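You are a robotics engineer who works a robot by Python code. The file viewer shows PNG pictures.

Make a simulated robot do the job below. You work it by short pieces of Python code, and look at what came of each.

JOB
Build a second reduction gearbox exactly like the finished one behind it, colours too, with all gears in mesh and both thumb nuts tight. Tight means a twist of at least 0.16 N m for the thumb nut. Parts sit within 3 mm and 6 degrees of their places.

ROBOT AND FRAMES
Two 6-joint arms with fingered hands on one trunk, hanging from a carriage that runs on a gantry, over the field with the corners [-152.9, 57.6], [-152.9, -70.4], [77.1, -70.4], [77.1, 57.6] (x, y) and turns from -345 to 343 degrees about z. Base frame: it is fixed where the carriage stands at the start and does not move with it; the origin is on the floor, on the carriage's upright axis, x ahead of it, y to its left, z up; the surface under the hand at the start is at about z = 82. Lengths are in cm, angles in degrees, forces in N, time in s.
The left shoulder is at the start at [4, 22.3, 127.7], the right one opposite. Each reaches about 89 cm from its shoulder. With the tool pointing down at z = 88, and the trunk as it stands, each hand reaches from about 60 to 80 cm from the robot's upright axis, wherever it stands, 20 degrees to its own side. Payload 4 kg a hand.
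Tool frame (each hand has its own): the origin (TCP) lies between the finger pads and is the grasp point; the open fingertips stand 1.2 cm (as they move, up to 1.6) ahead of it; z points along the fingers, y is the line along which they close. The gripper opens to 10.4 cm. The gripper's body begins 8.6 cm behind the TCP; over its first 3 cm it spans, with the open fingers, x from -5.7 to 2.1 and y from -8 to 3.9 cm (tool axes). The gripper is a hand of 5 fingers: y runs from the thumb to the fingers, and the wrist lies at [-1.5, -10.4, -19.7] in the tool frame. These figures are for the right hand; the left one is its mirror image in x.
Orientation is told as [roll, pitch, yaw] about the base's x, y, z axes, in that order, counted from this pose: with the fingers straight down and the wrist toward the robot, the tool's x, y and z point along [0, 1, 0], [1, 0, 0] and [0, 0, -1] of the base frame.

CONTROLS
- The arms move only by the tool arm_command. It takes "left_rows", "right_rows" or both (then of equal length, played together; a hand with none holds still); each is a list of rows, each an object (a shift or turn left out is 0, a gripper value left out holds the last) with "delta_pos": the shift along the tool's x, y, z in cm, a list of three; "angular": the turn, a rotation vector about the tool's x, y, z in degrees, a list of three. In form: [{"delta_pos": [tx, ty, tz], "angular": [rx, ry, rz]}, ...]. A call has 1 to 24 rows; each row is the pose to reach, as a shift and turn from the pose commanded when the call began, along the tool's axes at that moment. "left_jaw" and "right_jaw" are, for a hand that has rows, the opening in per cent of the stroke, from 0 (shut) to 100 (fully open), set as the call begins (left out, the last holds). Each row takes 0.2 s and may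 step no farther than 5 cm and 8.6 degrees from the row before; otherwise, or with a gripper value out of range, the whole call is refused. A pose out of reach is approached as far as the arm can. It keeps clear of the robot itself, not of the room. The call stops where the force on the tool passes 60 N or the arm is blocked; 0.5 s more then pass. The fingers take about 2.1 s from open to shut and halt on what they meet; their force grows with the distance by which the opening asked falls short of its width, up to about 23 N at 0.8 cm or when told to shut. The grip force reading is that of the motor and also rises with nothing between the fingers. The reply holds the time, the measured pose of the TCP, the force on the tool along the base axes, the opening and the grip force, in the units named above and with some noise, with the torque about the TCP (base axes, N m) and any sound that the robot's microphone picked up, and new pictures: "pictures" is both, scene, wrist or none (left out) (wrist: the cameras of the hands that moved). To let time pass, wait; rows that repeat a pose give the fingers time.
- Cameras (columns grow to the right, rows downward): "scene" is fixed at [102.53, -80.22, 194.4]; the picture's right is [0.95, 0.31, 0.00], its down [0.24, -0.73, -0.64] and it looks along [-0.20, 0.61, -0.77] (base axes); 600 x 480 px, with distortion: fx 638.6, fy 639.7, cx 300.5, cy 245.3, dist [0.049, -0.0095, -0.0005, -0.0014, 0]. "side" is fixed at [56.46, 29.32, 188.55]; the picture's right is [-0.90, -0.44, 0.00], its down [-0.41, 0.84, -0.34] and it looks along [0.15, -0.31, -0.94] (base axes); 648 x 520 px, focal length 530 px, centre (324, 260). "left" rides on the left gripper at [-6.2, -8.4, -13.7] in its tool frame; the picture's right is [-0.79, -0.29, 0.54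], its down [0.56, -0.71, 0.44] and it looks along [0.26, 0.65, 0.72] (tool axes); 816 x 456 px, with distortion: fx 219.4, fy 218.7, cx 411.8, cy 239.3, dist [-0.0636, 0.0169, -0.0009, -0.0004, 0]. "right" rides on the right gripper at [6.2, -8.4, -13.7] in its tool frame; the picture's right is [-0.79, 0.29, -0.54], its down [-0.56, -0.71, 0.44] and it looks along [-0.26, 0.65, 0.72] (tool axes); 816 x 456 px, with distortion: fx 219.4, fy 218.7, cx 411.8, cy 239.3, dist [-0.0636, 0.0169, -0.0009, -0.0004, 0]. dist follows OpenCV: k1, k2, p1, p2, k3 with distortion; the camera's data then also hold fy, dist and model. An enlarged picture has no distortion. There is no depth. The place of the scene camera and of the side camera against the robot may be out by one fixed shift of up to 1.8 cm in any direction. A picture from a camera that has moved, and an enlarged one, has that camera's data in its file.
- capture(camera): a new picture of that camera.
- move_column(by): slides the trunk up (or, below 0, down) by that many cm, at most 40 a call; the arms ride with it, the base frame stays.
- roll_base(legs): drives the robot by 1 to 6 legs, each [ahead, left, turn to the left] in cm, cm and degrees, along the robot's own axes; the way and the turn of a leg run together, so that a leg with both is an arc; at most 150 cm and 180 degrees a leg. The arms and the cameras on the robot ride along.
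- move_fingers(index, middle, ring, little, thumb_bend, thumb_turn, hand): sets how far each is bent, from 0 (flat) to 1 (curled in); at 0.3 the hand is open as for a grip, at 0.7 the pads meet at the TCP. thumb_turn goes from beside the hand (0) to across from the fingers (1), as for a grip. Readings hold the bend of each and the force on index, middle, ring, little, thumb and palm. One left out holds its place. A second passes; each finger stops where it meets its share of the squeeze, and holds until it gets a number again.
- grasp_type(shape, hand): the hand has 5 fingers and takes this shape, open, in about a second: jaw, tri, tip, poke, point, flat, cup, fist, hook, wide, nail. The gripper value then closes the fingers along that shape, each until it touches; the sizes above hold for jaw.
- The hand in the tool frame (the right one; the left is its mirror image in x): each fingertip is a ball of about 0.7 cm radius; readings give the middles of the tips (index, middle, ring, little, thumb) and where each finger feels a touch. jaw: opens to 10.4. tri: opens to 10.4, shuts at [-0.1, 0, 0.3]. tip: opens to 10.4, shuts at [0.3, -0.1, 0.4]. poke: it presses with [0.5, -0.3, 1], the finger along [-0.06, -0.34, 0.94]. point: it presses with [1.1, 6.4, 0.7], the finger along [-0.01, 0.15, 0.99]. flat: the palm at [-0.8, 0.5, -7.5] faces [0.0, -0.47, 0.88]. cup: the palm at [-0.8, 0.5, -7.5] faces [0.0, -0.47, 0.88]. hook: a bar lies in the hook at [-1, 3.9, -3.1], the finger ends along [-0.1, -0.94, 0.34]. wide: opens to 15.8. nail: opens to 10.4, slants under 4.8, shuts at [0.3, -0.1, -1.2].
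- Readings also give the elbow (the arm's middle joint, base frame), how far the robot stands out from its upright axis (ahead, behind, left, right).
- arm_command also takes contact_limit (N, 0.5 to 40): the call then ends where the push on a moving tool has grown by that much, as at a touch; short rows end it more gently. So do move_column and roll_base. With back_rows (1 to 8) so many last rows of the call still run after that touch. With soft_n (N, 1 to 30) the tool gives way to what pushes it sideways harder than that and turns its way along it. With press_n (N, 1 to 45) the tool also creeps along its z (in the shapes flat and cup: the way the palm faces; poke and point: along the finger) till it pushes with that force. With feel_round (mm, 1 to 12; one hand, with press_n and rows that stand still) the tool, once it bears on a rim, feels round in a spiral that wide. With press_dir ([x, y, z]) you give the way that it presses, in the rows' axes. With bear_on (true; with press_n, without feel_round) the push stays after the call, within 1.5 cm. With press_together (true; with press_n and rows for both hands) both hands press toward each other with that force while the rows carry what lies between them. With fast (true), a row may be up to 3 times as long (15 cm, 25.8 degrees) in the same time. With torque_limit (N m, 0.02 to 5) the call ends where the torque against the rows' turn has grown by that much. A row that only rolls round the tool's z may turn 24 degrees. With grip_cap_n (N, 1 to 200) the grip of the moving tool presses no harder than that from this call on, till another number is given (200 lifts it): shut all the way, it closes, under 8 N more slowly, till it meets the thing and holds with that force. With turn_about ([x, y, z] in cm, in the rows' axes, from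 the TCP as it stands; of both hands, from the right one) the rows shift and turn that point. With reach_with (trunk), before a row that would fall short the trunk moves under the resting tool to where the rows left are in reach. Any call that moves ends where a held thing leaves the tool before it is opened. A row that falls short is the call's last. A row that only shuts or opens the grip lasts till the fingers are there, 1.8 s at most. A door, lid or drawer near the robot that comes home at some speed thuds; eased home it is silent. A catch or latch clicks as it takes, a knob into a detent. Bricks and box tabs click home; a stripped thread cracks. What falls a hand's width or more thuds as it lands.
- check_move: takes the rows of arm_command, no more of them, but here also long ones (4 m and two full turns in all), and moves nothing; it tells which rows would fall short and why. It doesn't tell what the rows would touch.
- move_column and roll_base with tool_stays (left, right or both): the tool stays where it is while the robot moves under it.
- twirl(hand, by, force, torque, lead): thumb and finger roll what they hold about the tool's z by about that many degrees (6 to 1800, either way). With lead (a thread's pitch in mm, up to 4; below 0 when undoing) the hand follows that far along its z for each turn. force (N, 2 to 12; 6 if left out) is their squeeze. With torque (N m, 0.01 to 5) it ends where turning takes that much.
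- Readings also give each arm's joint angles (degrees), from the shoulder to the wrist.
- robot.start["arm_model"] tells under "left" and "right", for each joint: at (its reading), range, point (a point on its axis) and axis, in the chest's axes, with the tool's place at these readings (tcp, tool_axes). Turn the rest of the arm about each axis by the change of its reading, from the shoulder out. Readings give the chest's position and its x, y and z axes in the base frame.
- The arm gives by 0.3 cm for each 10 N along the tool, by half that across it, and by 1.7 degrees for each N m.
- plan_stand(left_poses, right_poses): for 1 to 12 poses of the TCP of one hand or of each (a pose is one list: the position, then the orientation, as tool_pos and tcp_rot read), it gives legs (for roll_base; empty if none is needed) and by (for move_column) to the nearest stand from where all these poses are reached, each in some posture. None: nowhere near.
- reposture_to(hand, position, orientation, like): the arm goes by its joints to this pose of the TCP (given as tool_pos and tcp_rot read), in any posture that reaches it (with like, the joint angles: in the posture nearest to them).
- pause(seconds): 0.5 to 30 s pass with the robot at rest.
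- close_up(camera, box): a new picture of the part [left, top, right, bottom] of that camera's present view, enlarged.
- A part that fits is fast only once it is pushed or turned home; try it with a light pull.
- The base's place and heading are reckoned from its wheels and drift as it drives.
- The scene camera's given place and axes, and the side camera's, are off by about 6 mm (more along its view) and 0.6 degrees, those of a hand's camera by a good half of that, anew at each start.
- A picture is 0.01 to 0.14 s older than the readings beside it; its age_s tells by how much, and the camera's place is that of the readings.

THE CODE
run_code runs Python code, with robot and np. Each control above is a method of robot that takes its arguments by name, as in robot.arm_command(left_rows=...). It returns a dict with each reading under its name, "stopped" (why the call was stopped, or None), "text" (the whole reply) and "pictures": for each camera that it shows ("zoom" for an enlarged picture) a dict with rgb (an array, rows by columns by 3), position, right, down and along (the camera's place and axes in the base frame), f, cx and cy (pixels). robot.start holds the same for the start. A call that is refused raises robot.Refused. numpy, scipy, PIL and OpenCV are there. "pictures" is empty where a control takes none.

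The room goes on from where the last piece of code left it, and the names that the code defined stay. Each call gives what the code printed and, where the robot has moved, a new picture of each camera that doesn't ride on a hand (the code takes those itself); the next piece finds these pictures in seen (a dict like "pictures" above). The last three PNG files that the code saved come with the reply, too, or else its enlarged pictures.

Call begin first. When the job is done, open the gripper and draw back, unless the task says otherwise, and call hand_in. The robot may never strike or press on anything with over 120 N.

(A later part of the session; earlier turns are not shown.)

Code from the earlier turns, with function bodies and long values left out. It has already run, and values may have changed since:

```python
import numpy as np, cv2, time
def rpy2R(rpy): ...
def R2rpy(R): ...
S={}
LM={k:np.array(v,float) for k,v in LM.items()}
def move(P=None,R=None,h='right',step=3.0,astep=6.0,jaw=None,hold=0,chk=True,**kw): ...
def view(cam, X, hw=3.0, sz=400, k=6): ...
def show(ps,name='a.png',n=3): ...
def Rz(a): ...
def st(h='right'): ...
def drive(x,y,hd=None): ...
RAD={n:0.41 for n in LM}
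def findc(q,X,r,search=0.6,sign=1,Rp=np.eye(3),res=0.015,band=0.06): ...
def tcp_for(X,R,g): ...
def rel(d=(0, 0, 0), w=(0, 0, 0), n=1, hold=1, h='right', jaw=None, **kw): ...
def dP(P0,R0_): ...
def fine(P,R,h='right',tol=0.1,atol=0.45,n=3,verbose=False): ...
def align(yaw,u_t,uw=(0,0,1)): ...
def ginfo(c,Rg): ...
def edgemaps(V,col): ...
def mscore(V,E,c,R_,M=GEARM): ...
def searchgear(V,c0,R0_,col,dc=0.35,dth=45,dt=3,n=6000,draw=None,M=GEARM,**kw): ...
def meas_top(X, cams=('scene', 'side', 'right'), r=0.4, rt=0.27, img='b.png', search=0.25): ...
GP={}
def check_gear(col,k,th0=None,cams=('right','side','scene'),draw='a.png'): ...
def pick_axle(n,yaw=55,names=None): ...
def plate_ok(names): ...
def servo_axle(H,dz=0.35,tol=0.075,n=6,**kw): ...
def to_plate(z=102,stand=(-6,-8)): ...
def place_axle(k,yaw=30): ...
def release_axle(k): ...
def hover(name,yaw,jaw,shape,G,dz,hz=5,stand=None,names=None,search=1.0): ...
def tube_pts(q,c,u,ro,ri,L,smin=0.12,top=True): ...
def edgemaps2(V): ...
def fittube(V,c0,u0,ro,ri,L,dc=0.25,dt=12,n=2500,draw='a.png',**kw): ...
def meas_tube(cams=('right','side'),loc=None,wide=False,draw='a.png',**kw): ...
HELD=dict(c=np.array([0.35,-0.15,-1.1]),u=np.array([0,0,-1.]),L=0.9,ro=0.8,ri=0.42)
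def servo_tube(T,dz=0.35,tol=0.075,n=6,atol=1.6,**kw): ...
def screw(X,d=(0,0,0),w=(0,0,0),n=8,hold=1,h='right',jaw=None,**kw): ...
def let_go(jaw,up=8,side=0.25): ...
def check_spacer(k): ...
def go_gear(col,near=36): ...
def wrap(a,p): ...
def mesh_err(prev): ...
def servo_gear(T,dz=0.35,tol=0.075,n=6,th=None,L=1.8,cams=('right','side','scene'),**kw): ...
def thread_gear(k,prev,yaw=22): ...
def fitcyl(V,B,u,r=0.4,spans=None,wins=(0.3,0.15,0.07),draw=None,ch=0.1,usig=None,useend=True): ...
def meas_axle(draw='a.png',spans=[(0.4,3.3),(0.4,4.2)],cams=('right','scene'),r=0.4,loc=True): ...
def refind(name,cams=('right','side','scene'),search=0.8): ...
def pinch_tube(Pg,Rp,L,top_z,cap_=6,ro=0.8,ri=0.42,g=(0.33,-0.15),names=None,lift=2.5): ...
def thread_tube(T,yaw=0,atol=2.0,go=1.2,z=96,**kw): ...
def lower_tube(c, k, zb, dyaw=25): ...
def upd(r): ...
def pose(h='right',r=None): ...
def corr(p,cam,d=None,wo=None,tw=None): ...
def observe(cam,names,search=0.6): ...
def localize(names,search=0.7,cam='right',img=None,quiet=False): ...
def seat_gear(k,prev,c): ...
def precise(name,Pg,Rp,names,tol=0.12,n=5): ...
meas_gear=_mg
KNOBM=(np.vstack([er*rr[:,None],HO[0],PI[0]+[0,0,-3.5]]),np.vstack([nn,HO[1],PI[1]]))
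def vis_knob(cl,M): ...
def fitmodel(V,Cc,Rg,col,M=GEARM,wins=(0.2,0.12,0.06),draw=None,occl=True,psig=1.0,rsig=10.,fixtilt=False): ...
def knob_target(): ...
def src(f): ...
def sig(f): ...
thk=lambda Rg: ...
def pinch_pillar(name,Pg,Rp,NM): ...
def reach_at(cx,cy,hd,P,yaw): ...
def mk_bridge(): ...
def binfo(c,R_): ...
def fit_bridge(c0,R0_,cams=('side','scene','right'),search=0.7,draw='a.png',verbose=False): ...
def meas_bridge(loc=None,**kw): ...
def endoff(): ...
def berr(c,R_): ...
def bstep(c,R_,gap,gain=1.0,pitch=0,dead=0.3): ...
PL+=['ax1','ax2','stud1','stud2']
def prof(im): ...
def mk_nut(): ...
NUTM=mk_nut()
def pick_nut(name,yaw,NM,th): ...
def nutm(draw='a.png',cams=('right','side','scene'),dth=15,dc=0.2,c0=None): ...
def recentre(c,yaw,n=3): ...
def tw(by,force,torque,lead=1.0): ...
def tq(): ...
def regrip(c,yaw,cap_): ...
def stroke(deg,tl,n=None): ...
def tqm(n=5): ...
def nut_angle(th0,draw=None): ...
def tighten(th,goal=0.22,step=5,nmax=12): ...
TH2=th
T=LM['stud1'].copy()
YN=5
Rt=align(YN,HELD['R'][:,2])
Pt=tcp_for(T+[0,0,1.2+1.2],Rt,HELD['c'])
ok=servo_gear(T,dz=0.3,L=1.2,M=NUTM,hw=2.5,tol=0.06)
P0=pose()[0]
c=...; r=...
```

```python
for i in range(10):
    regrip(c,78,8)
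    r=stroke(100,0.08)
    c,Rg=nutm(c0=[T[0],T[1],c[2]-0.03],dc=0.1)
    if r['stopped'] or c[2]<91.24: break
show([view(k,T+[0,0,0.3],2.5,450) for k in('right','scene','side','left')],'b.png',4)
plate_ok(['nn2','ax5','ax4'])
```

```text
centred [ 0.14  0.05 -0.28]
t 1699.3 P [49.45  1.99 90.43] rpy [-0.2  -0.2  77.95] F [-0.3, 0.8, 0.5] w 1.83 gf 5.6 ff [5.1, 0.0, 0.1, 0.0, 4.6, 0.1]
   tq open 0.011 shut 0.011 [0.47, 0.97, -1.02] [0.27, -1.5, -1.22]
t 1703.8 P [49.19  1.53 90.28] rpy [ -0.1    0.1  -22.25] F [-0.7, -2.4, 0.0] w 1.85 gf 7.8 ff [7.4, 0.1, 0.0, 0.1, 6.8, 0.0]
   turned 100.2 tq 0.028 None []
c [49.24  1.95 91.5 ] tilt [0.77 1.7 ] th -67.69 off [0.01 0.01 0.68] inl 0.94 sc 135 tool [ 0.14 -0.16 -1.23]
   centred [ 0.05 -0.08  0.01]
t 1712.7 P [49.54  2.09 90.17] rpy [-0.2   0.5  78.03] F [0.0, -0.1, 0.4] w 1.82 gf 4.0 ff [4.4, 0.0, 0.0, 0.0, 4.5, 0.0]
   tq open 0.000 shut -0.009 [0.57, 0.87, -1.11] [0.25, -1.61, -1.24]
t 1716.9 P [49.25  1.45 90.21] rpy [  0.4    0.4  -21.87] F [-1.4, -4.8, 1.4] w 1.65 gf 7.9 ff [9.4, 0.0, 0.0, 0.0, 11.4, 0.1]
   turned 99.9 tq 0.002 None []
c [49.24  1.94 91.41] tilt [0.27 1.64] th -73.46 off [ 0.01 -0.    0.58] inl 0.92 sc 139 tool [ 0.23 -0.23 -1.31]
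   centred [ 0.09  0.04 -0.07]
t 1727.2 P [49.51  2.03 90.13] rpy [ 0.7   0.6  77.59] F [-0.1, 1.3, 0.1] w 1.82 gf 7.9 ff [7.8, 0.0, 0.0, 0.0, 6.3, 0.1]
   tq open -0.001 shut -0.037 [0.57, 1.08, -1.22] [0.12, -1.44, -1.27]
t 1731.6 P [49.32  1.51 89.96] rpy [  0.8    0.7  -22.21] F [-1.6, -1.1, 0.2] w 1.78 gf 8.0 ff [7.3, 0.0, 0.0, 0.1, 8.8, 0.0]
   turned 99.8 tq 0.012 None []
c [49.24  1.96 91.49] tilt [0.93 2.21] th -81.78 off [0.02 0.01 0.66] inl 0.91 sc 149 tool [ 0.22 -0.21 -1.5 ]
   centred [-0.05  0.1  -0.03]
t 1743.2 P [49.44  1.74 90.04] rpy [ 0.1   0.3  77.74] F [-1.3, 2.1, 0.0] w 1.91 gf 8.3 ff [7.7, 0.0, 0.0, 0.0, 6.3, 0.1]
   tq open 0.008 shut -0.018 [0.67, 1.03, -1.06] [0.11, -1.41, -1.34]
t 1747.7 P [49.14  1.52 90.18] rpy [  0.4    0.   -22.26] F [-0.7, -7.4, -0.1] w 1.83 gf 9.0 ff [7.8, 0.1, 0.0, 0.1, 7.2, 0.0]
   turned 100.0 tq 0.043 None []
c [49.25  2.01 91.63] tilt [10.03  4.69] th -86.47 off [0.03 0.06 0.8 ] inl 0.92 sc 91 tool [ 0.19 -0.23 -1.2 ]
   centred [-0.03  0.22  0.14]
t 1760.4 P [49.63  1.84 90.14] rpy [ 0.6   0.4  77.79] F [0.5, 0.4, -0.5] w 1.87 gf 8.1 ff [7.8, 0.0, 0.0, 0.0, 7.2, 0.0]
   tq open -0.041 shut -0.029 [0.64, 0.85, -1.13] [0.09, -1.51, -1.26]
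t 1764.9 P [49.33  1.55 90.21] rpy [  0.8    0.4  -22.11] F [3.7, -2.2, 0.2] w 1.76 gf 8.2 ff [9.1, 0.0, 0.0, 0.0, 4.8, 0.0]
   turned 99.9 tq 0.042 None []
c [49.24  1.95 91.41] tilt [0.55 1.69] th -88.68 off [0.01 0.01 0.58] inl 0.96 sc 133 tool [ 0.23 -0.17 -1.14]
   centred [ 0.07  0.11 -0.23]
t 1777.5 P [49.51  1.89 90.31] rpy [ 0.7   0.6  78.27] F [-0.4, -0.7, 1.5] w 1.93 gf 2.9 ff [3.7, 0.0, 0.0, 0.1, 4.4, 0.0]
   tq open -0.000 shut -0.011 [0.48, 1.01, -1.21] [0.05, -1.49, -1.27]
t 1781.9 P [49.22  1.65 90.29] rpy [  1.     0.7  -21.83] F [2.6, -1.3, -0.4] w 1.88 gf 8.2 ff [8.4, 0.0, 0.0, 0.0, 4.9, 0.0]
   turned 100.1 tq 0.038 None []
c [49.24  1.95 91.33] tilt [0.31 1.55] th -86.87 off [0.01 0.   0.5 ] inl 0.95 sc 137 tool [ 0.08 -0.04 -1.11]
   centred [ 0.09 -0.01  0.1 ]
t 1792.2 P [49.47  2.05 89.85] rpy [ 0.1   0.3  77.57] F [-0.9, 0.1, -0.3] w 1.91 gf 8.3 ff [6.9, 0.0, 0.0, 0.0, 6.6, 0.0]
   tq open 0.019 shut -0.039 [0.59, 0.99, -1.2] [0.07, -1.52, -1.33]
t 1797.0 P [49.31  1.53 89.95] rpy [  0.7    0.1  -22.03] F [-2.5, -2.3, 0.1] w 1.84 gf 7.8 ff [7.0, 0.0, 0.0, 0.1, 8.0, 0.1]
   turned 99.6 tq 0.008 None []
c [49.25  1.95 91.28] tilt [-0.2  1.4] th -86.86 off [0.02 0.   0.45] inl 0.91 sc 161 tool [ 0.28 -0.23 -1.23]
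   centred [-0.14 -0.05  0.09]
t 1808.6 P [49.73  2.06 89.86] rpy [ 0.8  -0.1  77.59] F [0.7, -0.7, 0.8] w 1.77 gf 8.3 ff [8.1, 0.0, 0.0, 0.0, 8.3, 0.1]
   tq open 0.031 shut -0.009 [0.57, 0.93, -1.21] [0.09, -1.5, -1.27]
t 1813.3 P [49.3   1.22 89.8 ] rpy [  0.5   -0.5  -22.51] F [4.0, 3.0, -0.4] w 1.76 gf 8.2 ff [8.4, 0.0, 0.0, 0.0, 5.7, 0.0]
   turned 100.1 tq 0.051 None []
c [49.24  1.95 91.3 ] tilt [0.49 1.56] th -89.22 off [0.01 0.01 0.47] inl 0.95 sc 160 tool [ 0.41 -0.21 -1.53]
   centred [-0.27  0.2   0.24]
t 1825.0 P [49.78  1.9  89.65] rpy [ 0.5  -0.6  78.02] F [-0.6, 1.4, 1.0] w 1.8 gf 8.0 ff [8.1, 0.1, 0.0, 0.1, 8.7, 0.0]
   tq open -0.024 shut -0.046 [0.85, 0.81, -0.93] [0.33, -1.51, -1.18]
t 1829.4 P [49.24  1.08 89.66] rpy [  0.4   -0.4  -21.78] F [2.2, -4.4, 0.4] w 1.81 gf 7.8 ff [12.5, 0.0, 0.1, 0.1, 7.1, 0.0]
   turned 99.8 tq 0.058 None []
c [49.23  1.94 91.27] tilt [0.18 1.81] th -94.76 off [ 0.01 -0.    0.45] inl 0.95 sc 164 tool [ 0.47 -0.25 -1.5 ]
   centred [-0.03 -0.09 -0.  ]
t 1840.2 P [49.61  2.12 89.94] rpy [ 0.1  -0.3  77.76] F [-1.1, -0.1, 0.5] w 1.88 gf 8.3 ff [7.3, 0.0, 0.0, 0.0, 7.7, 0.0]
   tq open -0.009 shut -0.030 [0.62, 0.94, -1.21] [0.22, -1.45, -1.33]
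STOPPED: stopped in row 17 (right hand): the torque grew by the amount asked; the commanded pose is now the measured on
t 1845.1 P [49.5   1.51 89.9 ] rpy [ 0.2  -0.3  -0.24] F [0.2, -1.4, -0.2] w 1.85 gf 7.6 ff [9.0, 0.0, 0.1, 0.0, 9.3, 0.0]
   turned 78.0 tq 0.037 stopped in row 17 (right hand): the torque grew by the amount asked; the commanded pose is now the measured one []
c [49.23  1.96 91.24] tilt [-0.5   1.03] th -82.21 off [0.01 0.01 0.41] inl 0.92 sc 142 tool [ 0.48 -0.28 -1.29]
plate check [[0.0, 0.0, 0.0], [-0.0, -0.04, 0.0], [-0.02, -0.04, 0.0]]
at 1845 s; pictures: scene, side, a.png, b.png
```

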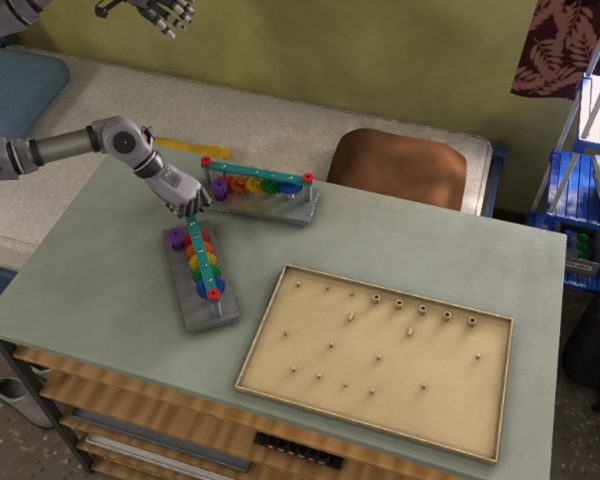

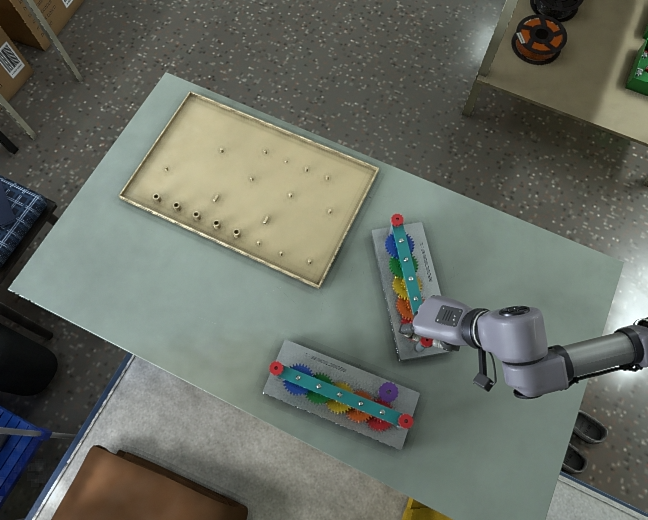

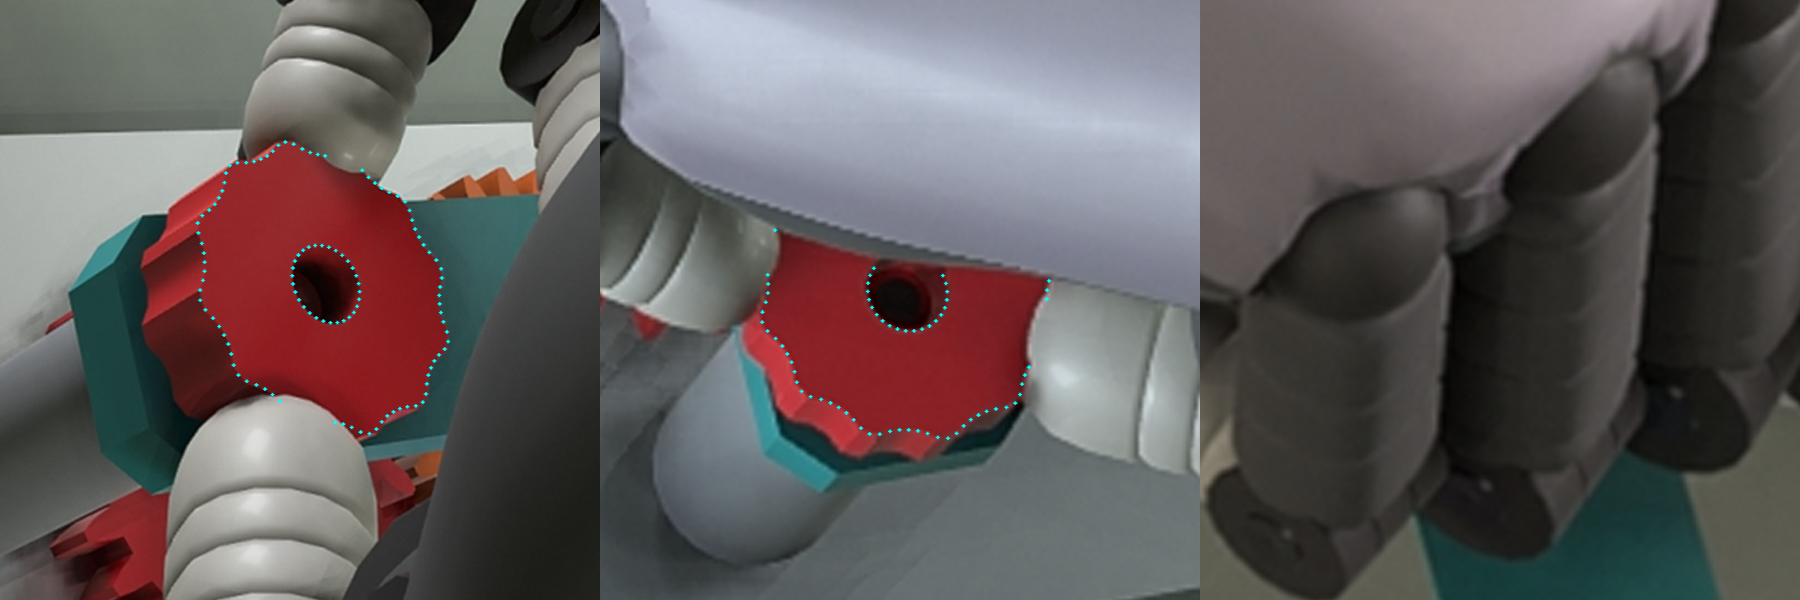

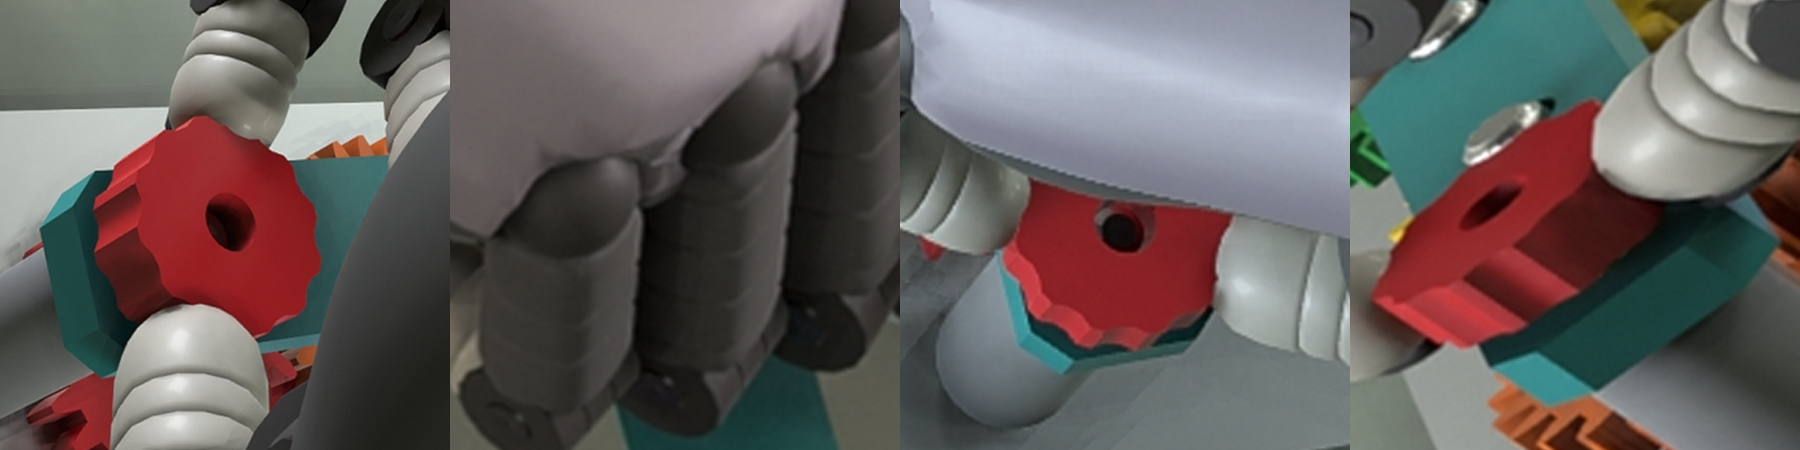

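```python
def nut_angle(th0,draw=None):
    c0=np.array([T[0],T[1],91.25]);V=[view('right',c0-[0,0,0.4],2.6,500)]
    q=V[0];f=findc(q,c0,0.33,0.5);c0=f['P'] if f['score']>0.4 else c0
    E_=edgemaps(V,'red');ds=np.arange(-15,15,1.0);b=th0+ds[np.argmax([mscore(V,E_,c0,Rz(th0+d),NUTM) for d in ds])]
    c,Rg,inl,nin=fitmodel(V,c0,Rz(b),'red',M=NUTM,wins=(0.08,0.05),draw=draw,fixtilt=True,psig=0.15)
    return b+wrap(np.degrees(np.arctan2(Rg[1,0],Rg[0,0]))-b,360)
def tighten(th,goal=0.22,step=5,nmax=12):
    F=np.array(S['right_mean force'],float);t=0
    for i in range(nmax):
        d=np.clip(F*0.02,-0.08,0.08)*[1,1,0] if np.hypot(*F[:2])>2 else np.zeros(3)
        r=screw(T,d,(0,0,-step),n=3,hold=1);snd=[l for l in r['text'].split('\n') if 'sound' in l.lower() or 'crack' in l or 'click' in l]
        t1=tq();t,s_,F=tqm(4);th=nut_angle(th-step*0.5)
        print('yaw %.1f nut %.1f tq %.3f / %.3f+-%.3f'%(R2rpy(pose()[1])[2],th,t1,t,s_),F,'gf',S['right_grasp_force'],S['right_finger forces'][0],S['right_finger forces'][4],'w',S['right_width'],r['stopped'] or '',snd)
        if t>=goal or r['stopped'] or snd or np.hypot(*F[:2])>7: break
    return th,t
G_TW=np.array([0.35,-0.18,-1.27]);c=np.array([T[0],T[1],91.25]);th=-82.2
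for k in range(2):
    regrip(c,45,20 if k==0 else 23)
    print('shut',tqm(5));th=nut_angle(th,'a.png');print(th)
    th,t=tighten(th,goal=0.23,step=5,nmax=7)
    if t>=0.23: break
show([view(k,T+[0,0,0.3],2.5,450) for k in('right','scene','side','left')],'b.png',4)
plate_ok(['nn2','ax5','ax4'])
```

```text
centred [ 0.09 -0.    0.07]
t 1851.8 P [49.5   1.85 89.89] rpy [ 0.1  -0.4  44.81] F [-0.5, 1.0, 0.2] w 1.77 gf 20.3 ff [18.2, 0.0, 0.0, 0.1, 18.2, 0.0]
   tq open -0.009 shut -0.050 [0.59, 0.96, -1.15] [-0.03, -1.46, -1.34]
shut (-0.064, 0.02, array([-0.9,  0.5,  0. ]))
-80.10597245374005
yaw 40.2 nut -80.7 tq 0.008 / 0.020+-0.023 [-2.4 -0.3  0.7] gf 19.9 17.9 19.8 w 1.69  []
yaw 35.3 nut -84.0 tq 0.088 / 0.089+-0.001 [ 0.4 -0.7  0.1] gf 20.0 19.9 20.1 w 1.66  []
yaw 30.4 nut -88.7 tq 0.088 / 0.088+-0.012 [-0.2 -0.5 -0. ] gf 19.9 20.1 20.4 w 1.66  []
yaw 25.5 nut -95.0 tq 0.107 / 0.101+-0.005 [ 0.4 -1.  -0.2] gf 19.6 20.2 20.4 w 1.67  []
yaw 20.4 nut -100.1 tq 0.083 / 0.118+-0.018 [-0.3 -0.4  0.3] gf 19.9 20.1 20.6 w 1.67  []
yaw 15.5 nut -103.3 tq 0.154 / 0.119+-0.013 [ 0.2 -2.4 -0.2] gf 20.0 19.8 20.6 w 1.66  []
yaw 10.3 nut -107.7 tq 0.127 / 0.138+-0.019 [ 0.5 -0.9  0. ] gf 19.9 20.2 20.1 w 1.66  []
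   centred [-0.1  -0.03  0.07]
t 1881.8 P [49.69  1.88 89.88] rpy [ 0.1  -0.2  44.54] F [-0.6, 0.4, 0.5] w 1.74 gf 23.0 ff [21.0, 0.1, 0.0, 0.1, 20.4, 0.1]
   tq open 0.004 shut -0.018 [0.57, 1.02, -1.24] [0.09, -1.39, -1.35]
shut (-0.053, 0.016, array([-0.4,  1.1,  0.1]))
-106.72863190365696
yaw 39.9 nut -107.4 tq -0.016 / 0.056+-0.005 [-0.7  0.4  0.2] gf 22.7 21.6 21.7 w 1.69  []
yaw 35.0 nut -109.4 tq 0.080 / 0.162+-0.020 [-0.8  2.4 -0. ] gf 23.1 23.6 22.5 w 1.68  []
yaw 30.1 nut -115.3 tq 0.137 / 0.162+-0.017 [ 0.5 -1.   0.1] gf 22.9 22.9 23.2 w 1.67  []
yaw 25.2 nut -120.2 tq 0.156 / 0.162+-0.009 [ 0.2 -0.9 -0.1] gf 22.8 22.9 23.4 w 1.67  []
yaw 20.2 nut -125.0 tq 0.205 / 0.168+-0.017 [-0.6 -0.8  0.5] gf 23.1 22.9 23.9 w 1.67  []
yaw 15.2 nut -129.6 tq 0.190 / 0.157+-0.019 [-2.5 -1.2  0.8] gf 22.8 22.4 25.0 w 1.67  []
yaw 10.1 nut -134.2 tq 0.167 / 0.188+-0.012 [ 0.  -0.5  0.2] gf 22.6 23.4 23.7 w 1.67  []
plate check [[0.0, 0.0, 0.0], [-0.0, -0.04, 0.0], [-0.02, -0.04, 0.0]]
at 1905 s; pictures: scene, side, a.png, b.png
```

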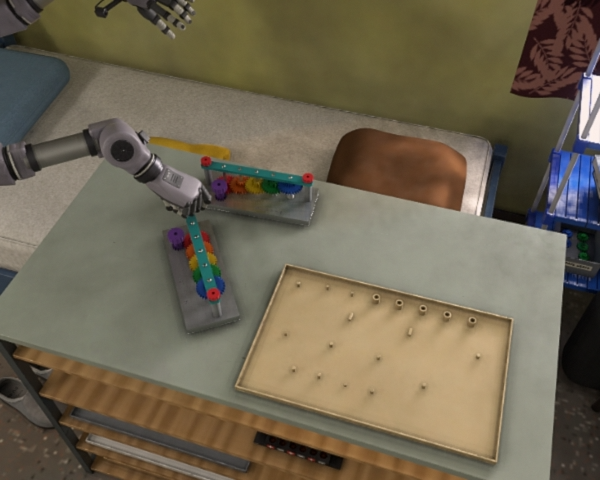

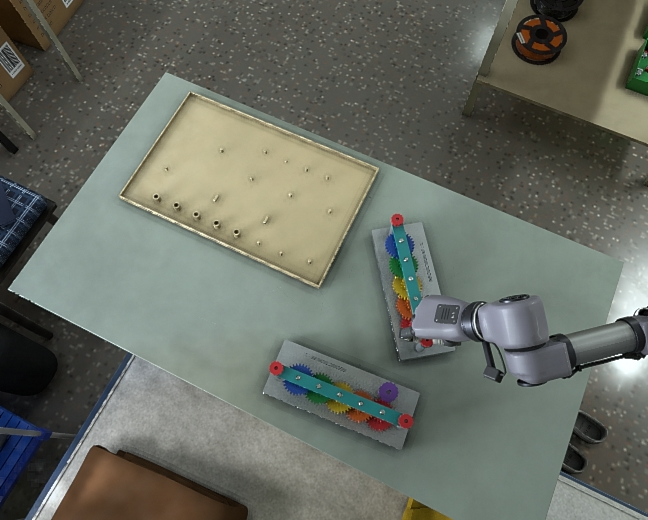

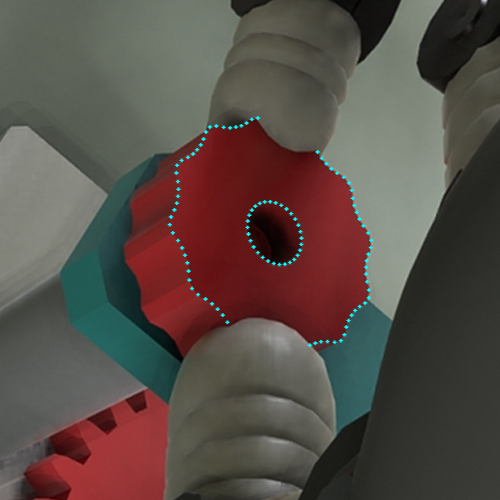

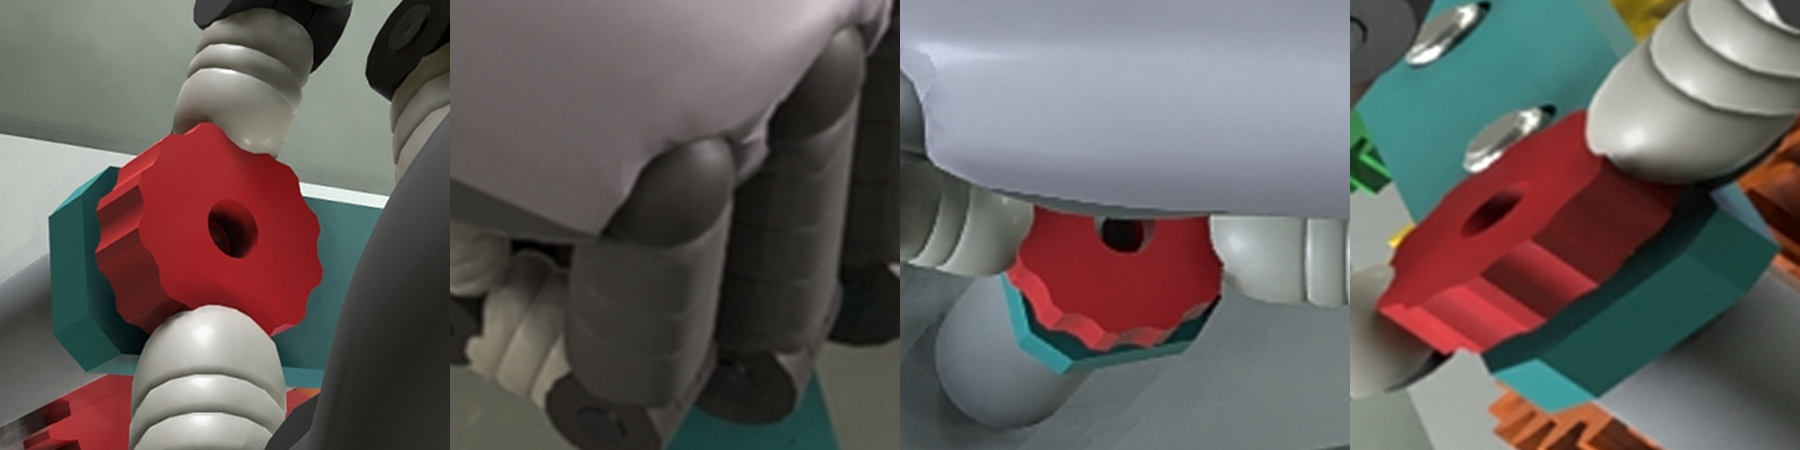

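```python
regrip(c,48,23)
print('shut',tqm(5));th=nut_angle(th,'a.png');print(th)
th,t=tighten(th,goal=0.235,step=4,nmax=8)
show([view(k,T+[0,0,0.3],2.5,450) for k in('right','scene','side','left')],'b.png',4)
rel(jaw=36,hold=5);print('open',tqm(8));TH1=nut_angle(th);print(TH1)
plate_ok(['nn2','ax5','ax4'])
```

```text
centred [ 0.07  0.01 -0.05]
t 1913.2 P [49.54  1.94 90.07] rpy [ 0.2  -0.3  47.97] F [-1.2, 0.2, 0.0] w 1.67 gf 23.6 ff [21.4, 0.0, 0.0, 0.0, 19.7, 0.0]
   tq open 0.001 shut -0.050 [0.62, 0.98, -1.11] [0.08, -1.39, -1.09]
shut (-0.059, 0.017, array([-0.3,  0.4, -0. ]))
-133.30193156163088
yaw 44.5 nut -133.4 tq 0.029 / 0.035+-0.019 [-2.3 -0.7  1. ] gf 22.8 23.7 22.8 w 1.67  []
yaw 40.5 nut -134.2 tq 0.112 / 0.163+-0.023 [ 0.7  0.1 -0.2] gf 22.7 26.0 22.4 w 1.64  []
yaw 36.4 nut -137.8 tq 0.229 / 0.209+-0.022 [ 1.  -0.5 -0.1] gf 23.5 25.3 23.2 w 1.63  []
yaw 32.4 nut -141.3 tq 0.208 / 0.190+-0.019 [ 1.8 -2.2 -0.2] gf 22.6 24.2 23.1 w 1.61  []
yaw 28.5 nut -146.4 tq 0.174 / 0.214+-0.013 [0.6 1.5 0. ] gf 23.0 25.6 24.4 w 1.57  []
yaw 24.6 nut -150.2 tq 0.206 / 0.252+-0.024 [ 1.  -0.3 -0.3] gf 23.6 25.7 25.3 w 1.58  []
open (0.005, 0.018, array([-0. ,  0.1, -0. ]))
-149.4582360223321
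plate check [[-0.0, 0.01, 0.0], [-0.0, -0.04, 0.0], [-0.03, -0.04, 0.0]]
at 1941 s; pictures: scene, side, a.png, b.png
```

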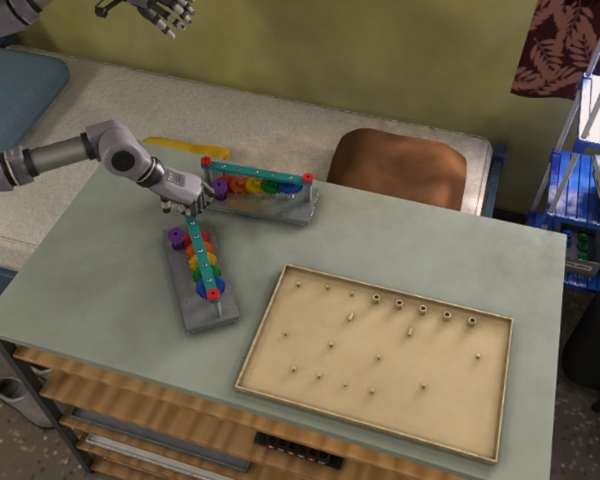

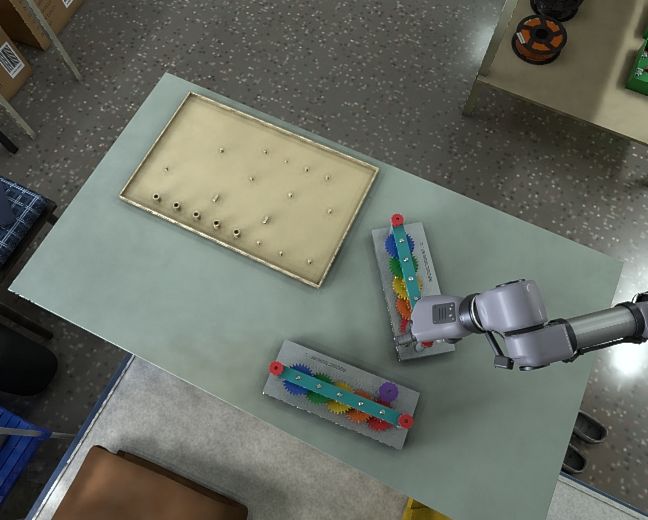

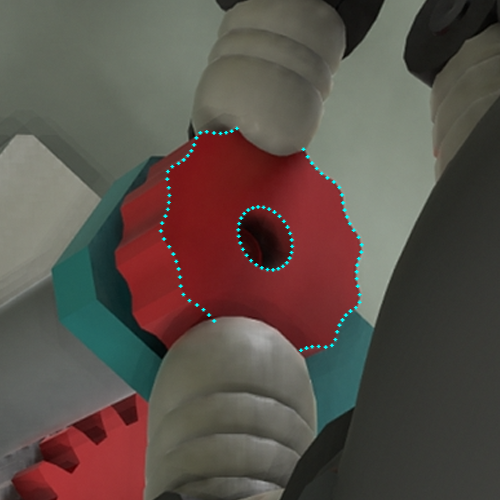

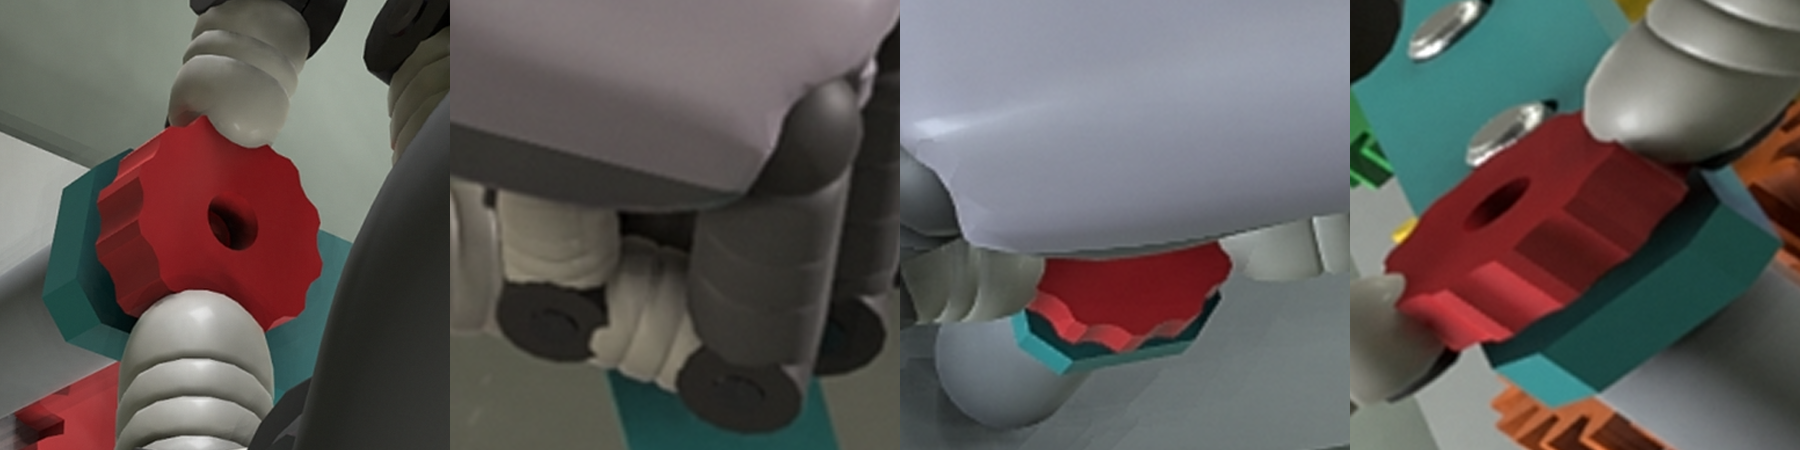

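```python
r=rel((0,0,8),n=10,hold=0,contact_limit=4);assert not r['stopped']
LM['nn1']=np.array([49.23,1.95,91.25]);RAD['nn1']=RAD['mn1'];PL.append('nn1');PL.remove('nn2')
P,R=pose();move([P[0]+3,P[1]-4,101],[0,0,40],step=2);drive(-2,-16)
T=LM['stud2'].copy();c=np.array([T[0],T[1],91.25])
Rp=rpy2R([0,0,43]);Pg=tcp_for(c,Rp,G_TW)
move(Pg+[0,0,6],Rp,step=2,hold=2);localize(PL+['nn2'])
th=nut_angle(TH2);print('nut angle',th,'was',TH2)
move(Pg+[0,0,2],Rp,step=1,hold=2);localize(PL+['nn2'],search=0.5);fine(Pg+[0,0,2],Rp)
r=move(Pg,Rp,step=0.5,hold=2,contact_limit=3);assert not r['stopped']
regrip(c,43,23)
print('shut',tqm(5));th=nut_angle(th,'a.png');print(th)
th,t=tighten(th,goal=0.215,step=3.5,nmax=7)
rel(jaw=36,hold=5);print('open',tqm(6));TH2b=nut_angle(th);print(TH2b)
plate_ok(['nn1','nk','ax1'])
```

```text
loc shift [ 0.06 -0.09 -0.01 -0.13 -0.07 -0.03] good ['mk', 'mn2', 'mt3', 'mt4', 'nk', 'ax1', 'ax2', 'ax3', 'ax4', 'ax5', 'nn1', 'nn2'] bad []
nut angle -111.4990418452296 was -112.27425058434439
loc shift [-0.03  0.06 -0.03  0.11 -0.02  0.  ] good ['mk', 'mn2', 'nk', 'ax1', 'ax2', 'ax3', 'ax4', 'ax5', 'nn1', 'nn2'] bad []
   centred [-0.06  0.02  0.11]
t 1958.9 P [ 64.16 -18.21  89.83] rpy [ 0.    0.   42.98] F [-0.7, 1.0, -0.2] w 1.75 gf 23.1 ff [20.7, 0.1, 0.0, 0.0, 20.6, 0.0]
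   tq open 0.020 shut -0.098 [0.67, 1.03, -1.19] [0.14, -1.41, -1.39]
shut (-0.058, 0.017, array([-0.3,  0.7, -0. ]))
-111.00695672003296
yaw 39.6 nut -110.9 tq -0.027 / -0.007+-0.013 [-2.5 -1.   0.7] gf 22.9 20.5 22.8 w 1.72  []
yaw 36.2 nut -111.4 tq 0.109 / 0.088+-0.012 [ 0.  -0.5 -0.1] gf 23.1 21.5 22.0 w 1.72  []
yaw 32.9 nut -111.9 tq 0.128 / 0.149+-0.035 [-0.5 -0.9  0.5] gf 23.1 22.4 23.1 w 1.72  []
yaw 29.6 nut -114.7 tq 0.210 / 0.252+-0.027 [ 0.2 -0.8  0. ] gf 23.2 23.9 24.6 w 1.62  []
open (0.001, 0.008, array([-0.1, -0.1,  0.1]))
-113.76359536939576
plate check [[0.02, 0.01, 0.0], [0.01, 0.01, 0.0], [0.01, -0.01, 0.0]]
at 1979 s; pictures: scene, side, a.png
```

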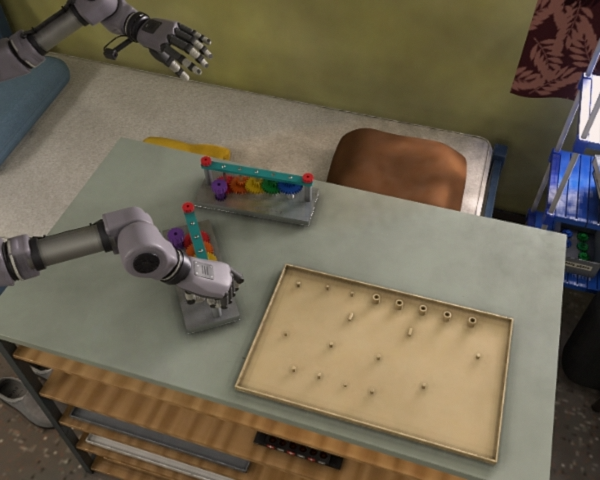

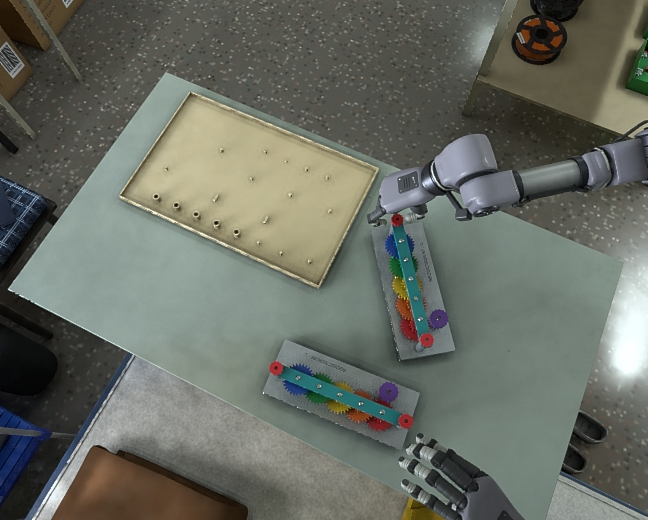

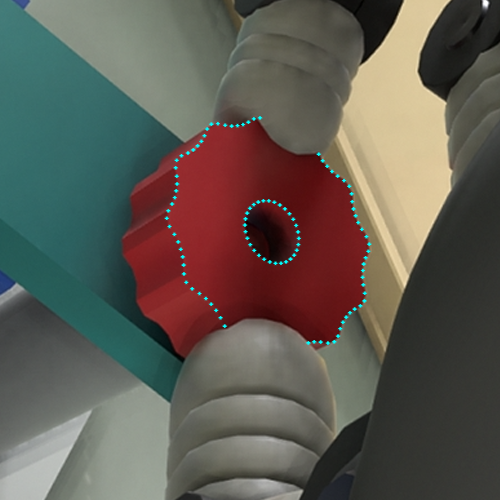

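```python
r=rel((0,0,8),n=10,hold=0,contact_limit=4);assert not r['stopped']
PL.append('nn2')
def lookpose(Cc,hd):
    # hand pose so that the hand camera sees Cc from azimuth hd+144
    return Cc
P,R=pose();move([P[0],P[1],101],R,step=2)
drive(-14,-16)
# view my build from its labelled side
move([52,-19,97],[0,0,45],step=2,hold=2);localize(PL)
Va=view('right',np.array([56.2,-8.3,86.5]),15,900)
old=dict(GP)
for k,col in enumerate(['red','orange','yellow','green','blue'],1):
    check_gear(col,k,GP[col],cams=('right','side','scene'),draw=None)
print({k:round(GP[k]-old[k],1) for k in GP})
X=LM['nk'];V=[view(k,X-[0,0,1.5],5,600) for k in('right','side','scene')]
c,Rg,inl,sc=searchgear(V,X,Rz(-72),'knob',dc=0.1,dt=1,dth=8,n=1000,draw=None,M=KNOBM);print('knob',ginfo(c,Rg),inl)
show([Va,view('left',np.array([56.2,-8.3,86.5]),15,900)],'a.png',2)
show([view('scene',[56,4,86],26,900),view('side',[58,4,86],26,900)],'b.png',2)
```

```text
loc shift [-0.05 -0.09  0.09  0.   -0.08  0.03] good ['mk', 'mn1', 'mn2', 'mt1', 'mt2', 'nk', 'ax1', 'ax2', 'ax3', 'ax4', 'nn1'] bad []
red c [51.76 -1.46 85.42] tilt [-0.   -0.11] th -39.66 off [0.04 0.04 0.  ] inl 0.96 sc 196
orange c [54.14 -4.74 86.32] tilt [ 0.1  -0.13] th -13.86 off [ 0.03  0.04 -0.  ] inl 0.96 sc 234
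yellow c [56.52 -8.06 87.22] tilt [ 0.08 -0.17] th -12.63 off [ 0.03  0.   -0.  ] inl 0.96 sc 222
green c [ 58.9  -11.34  88.13] tilt [-0.06  0.14] th -13.93 off [0.03 0.01 0.01] inl 0.96 sc 199
blue c [ 61.29 -14.64  89.03] tilt [-0.   -0.15] th 38.97 off [ 0.03 -0.    0.02] inl 0.96 sc 223
{'red': np.float64(-0.1), 'orange': np.float64(2.0), 'yellow': np.float64(1.6), 'green': np.float64(0.3), 'blue': np.float64(-0.1)}
knob c [48.45 -3.84 88.05] tilt [ 0.03 -0.06] th -72.43 0.9659090909090909
at 1986 s; pictures: scene, side, a.png, b.png
```

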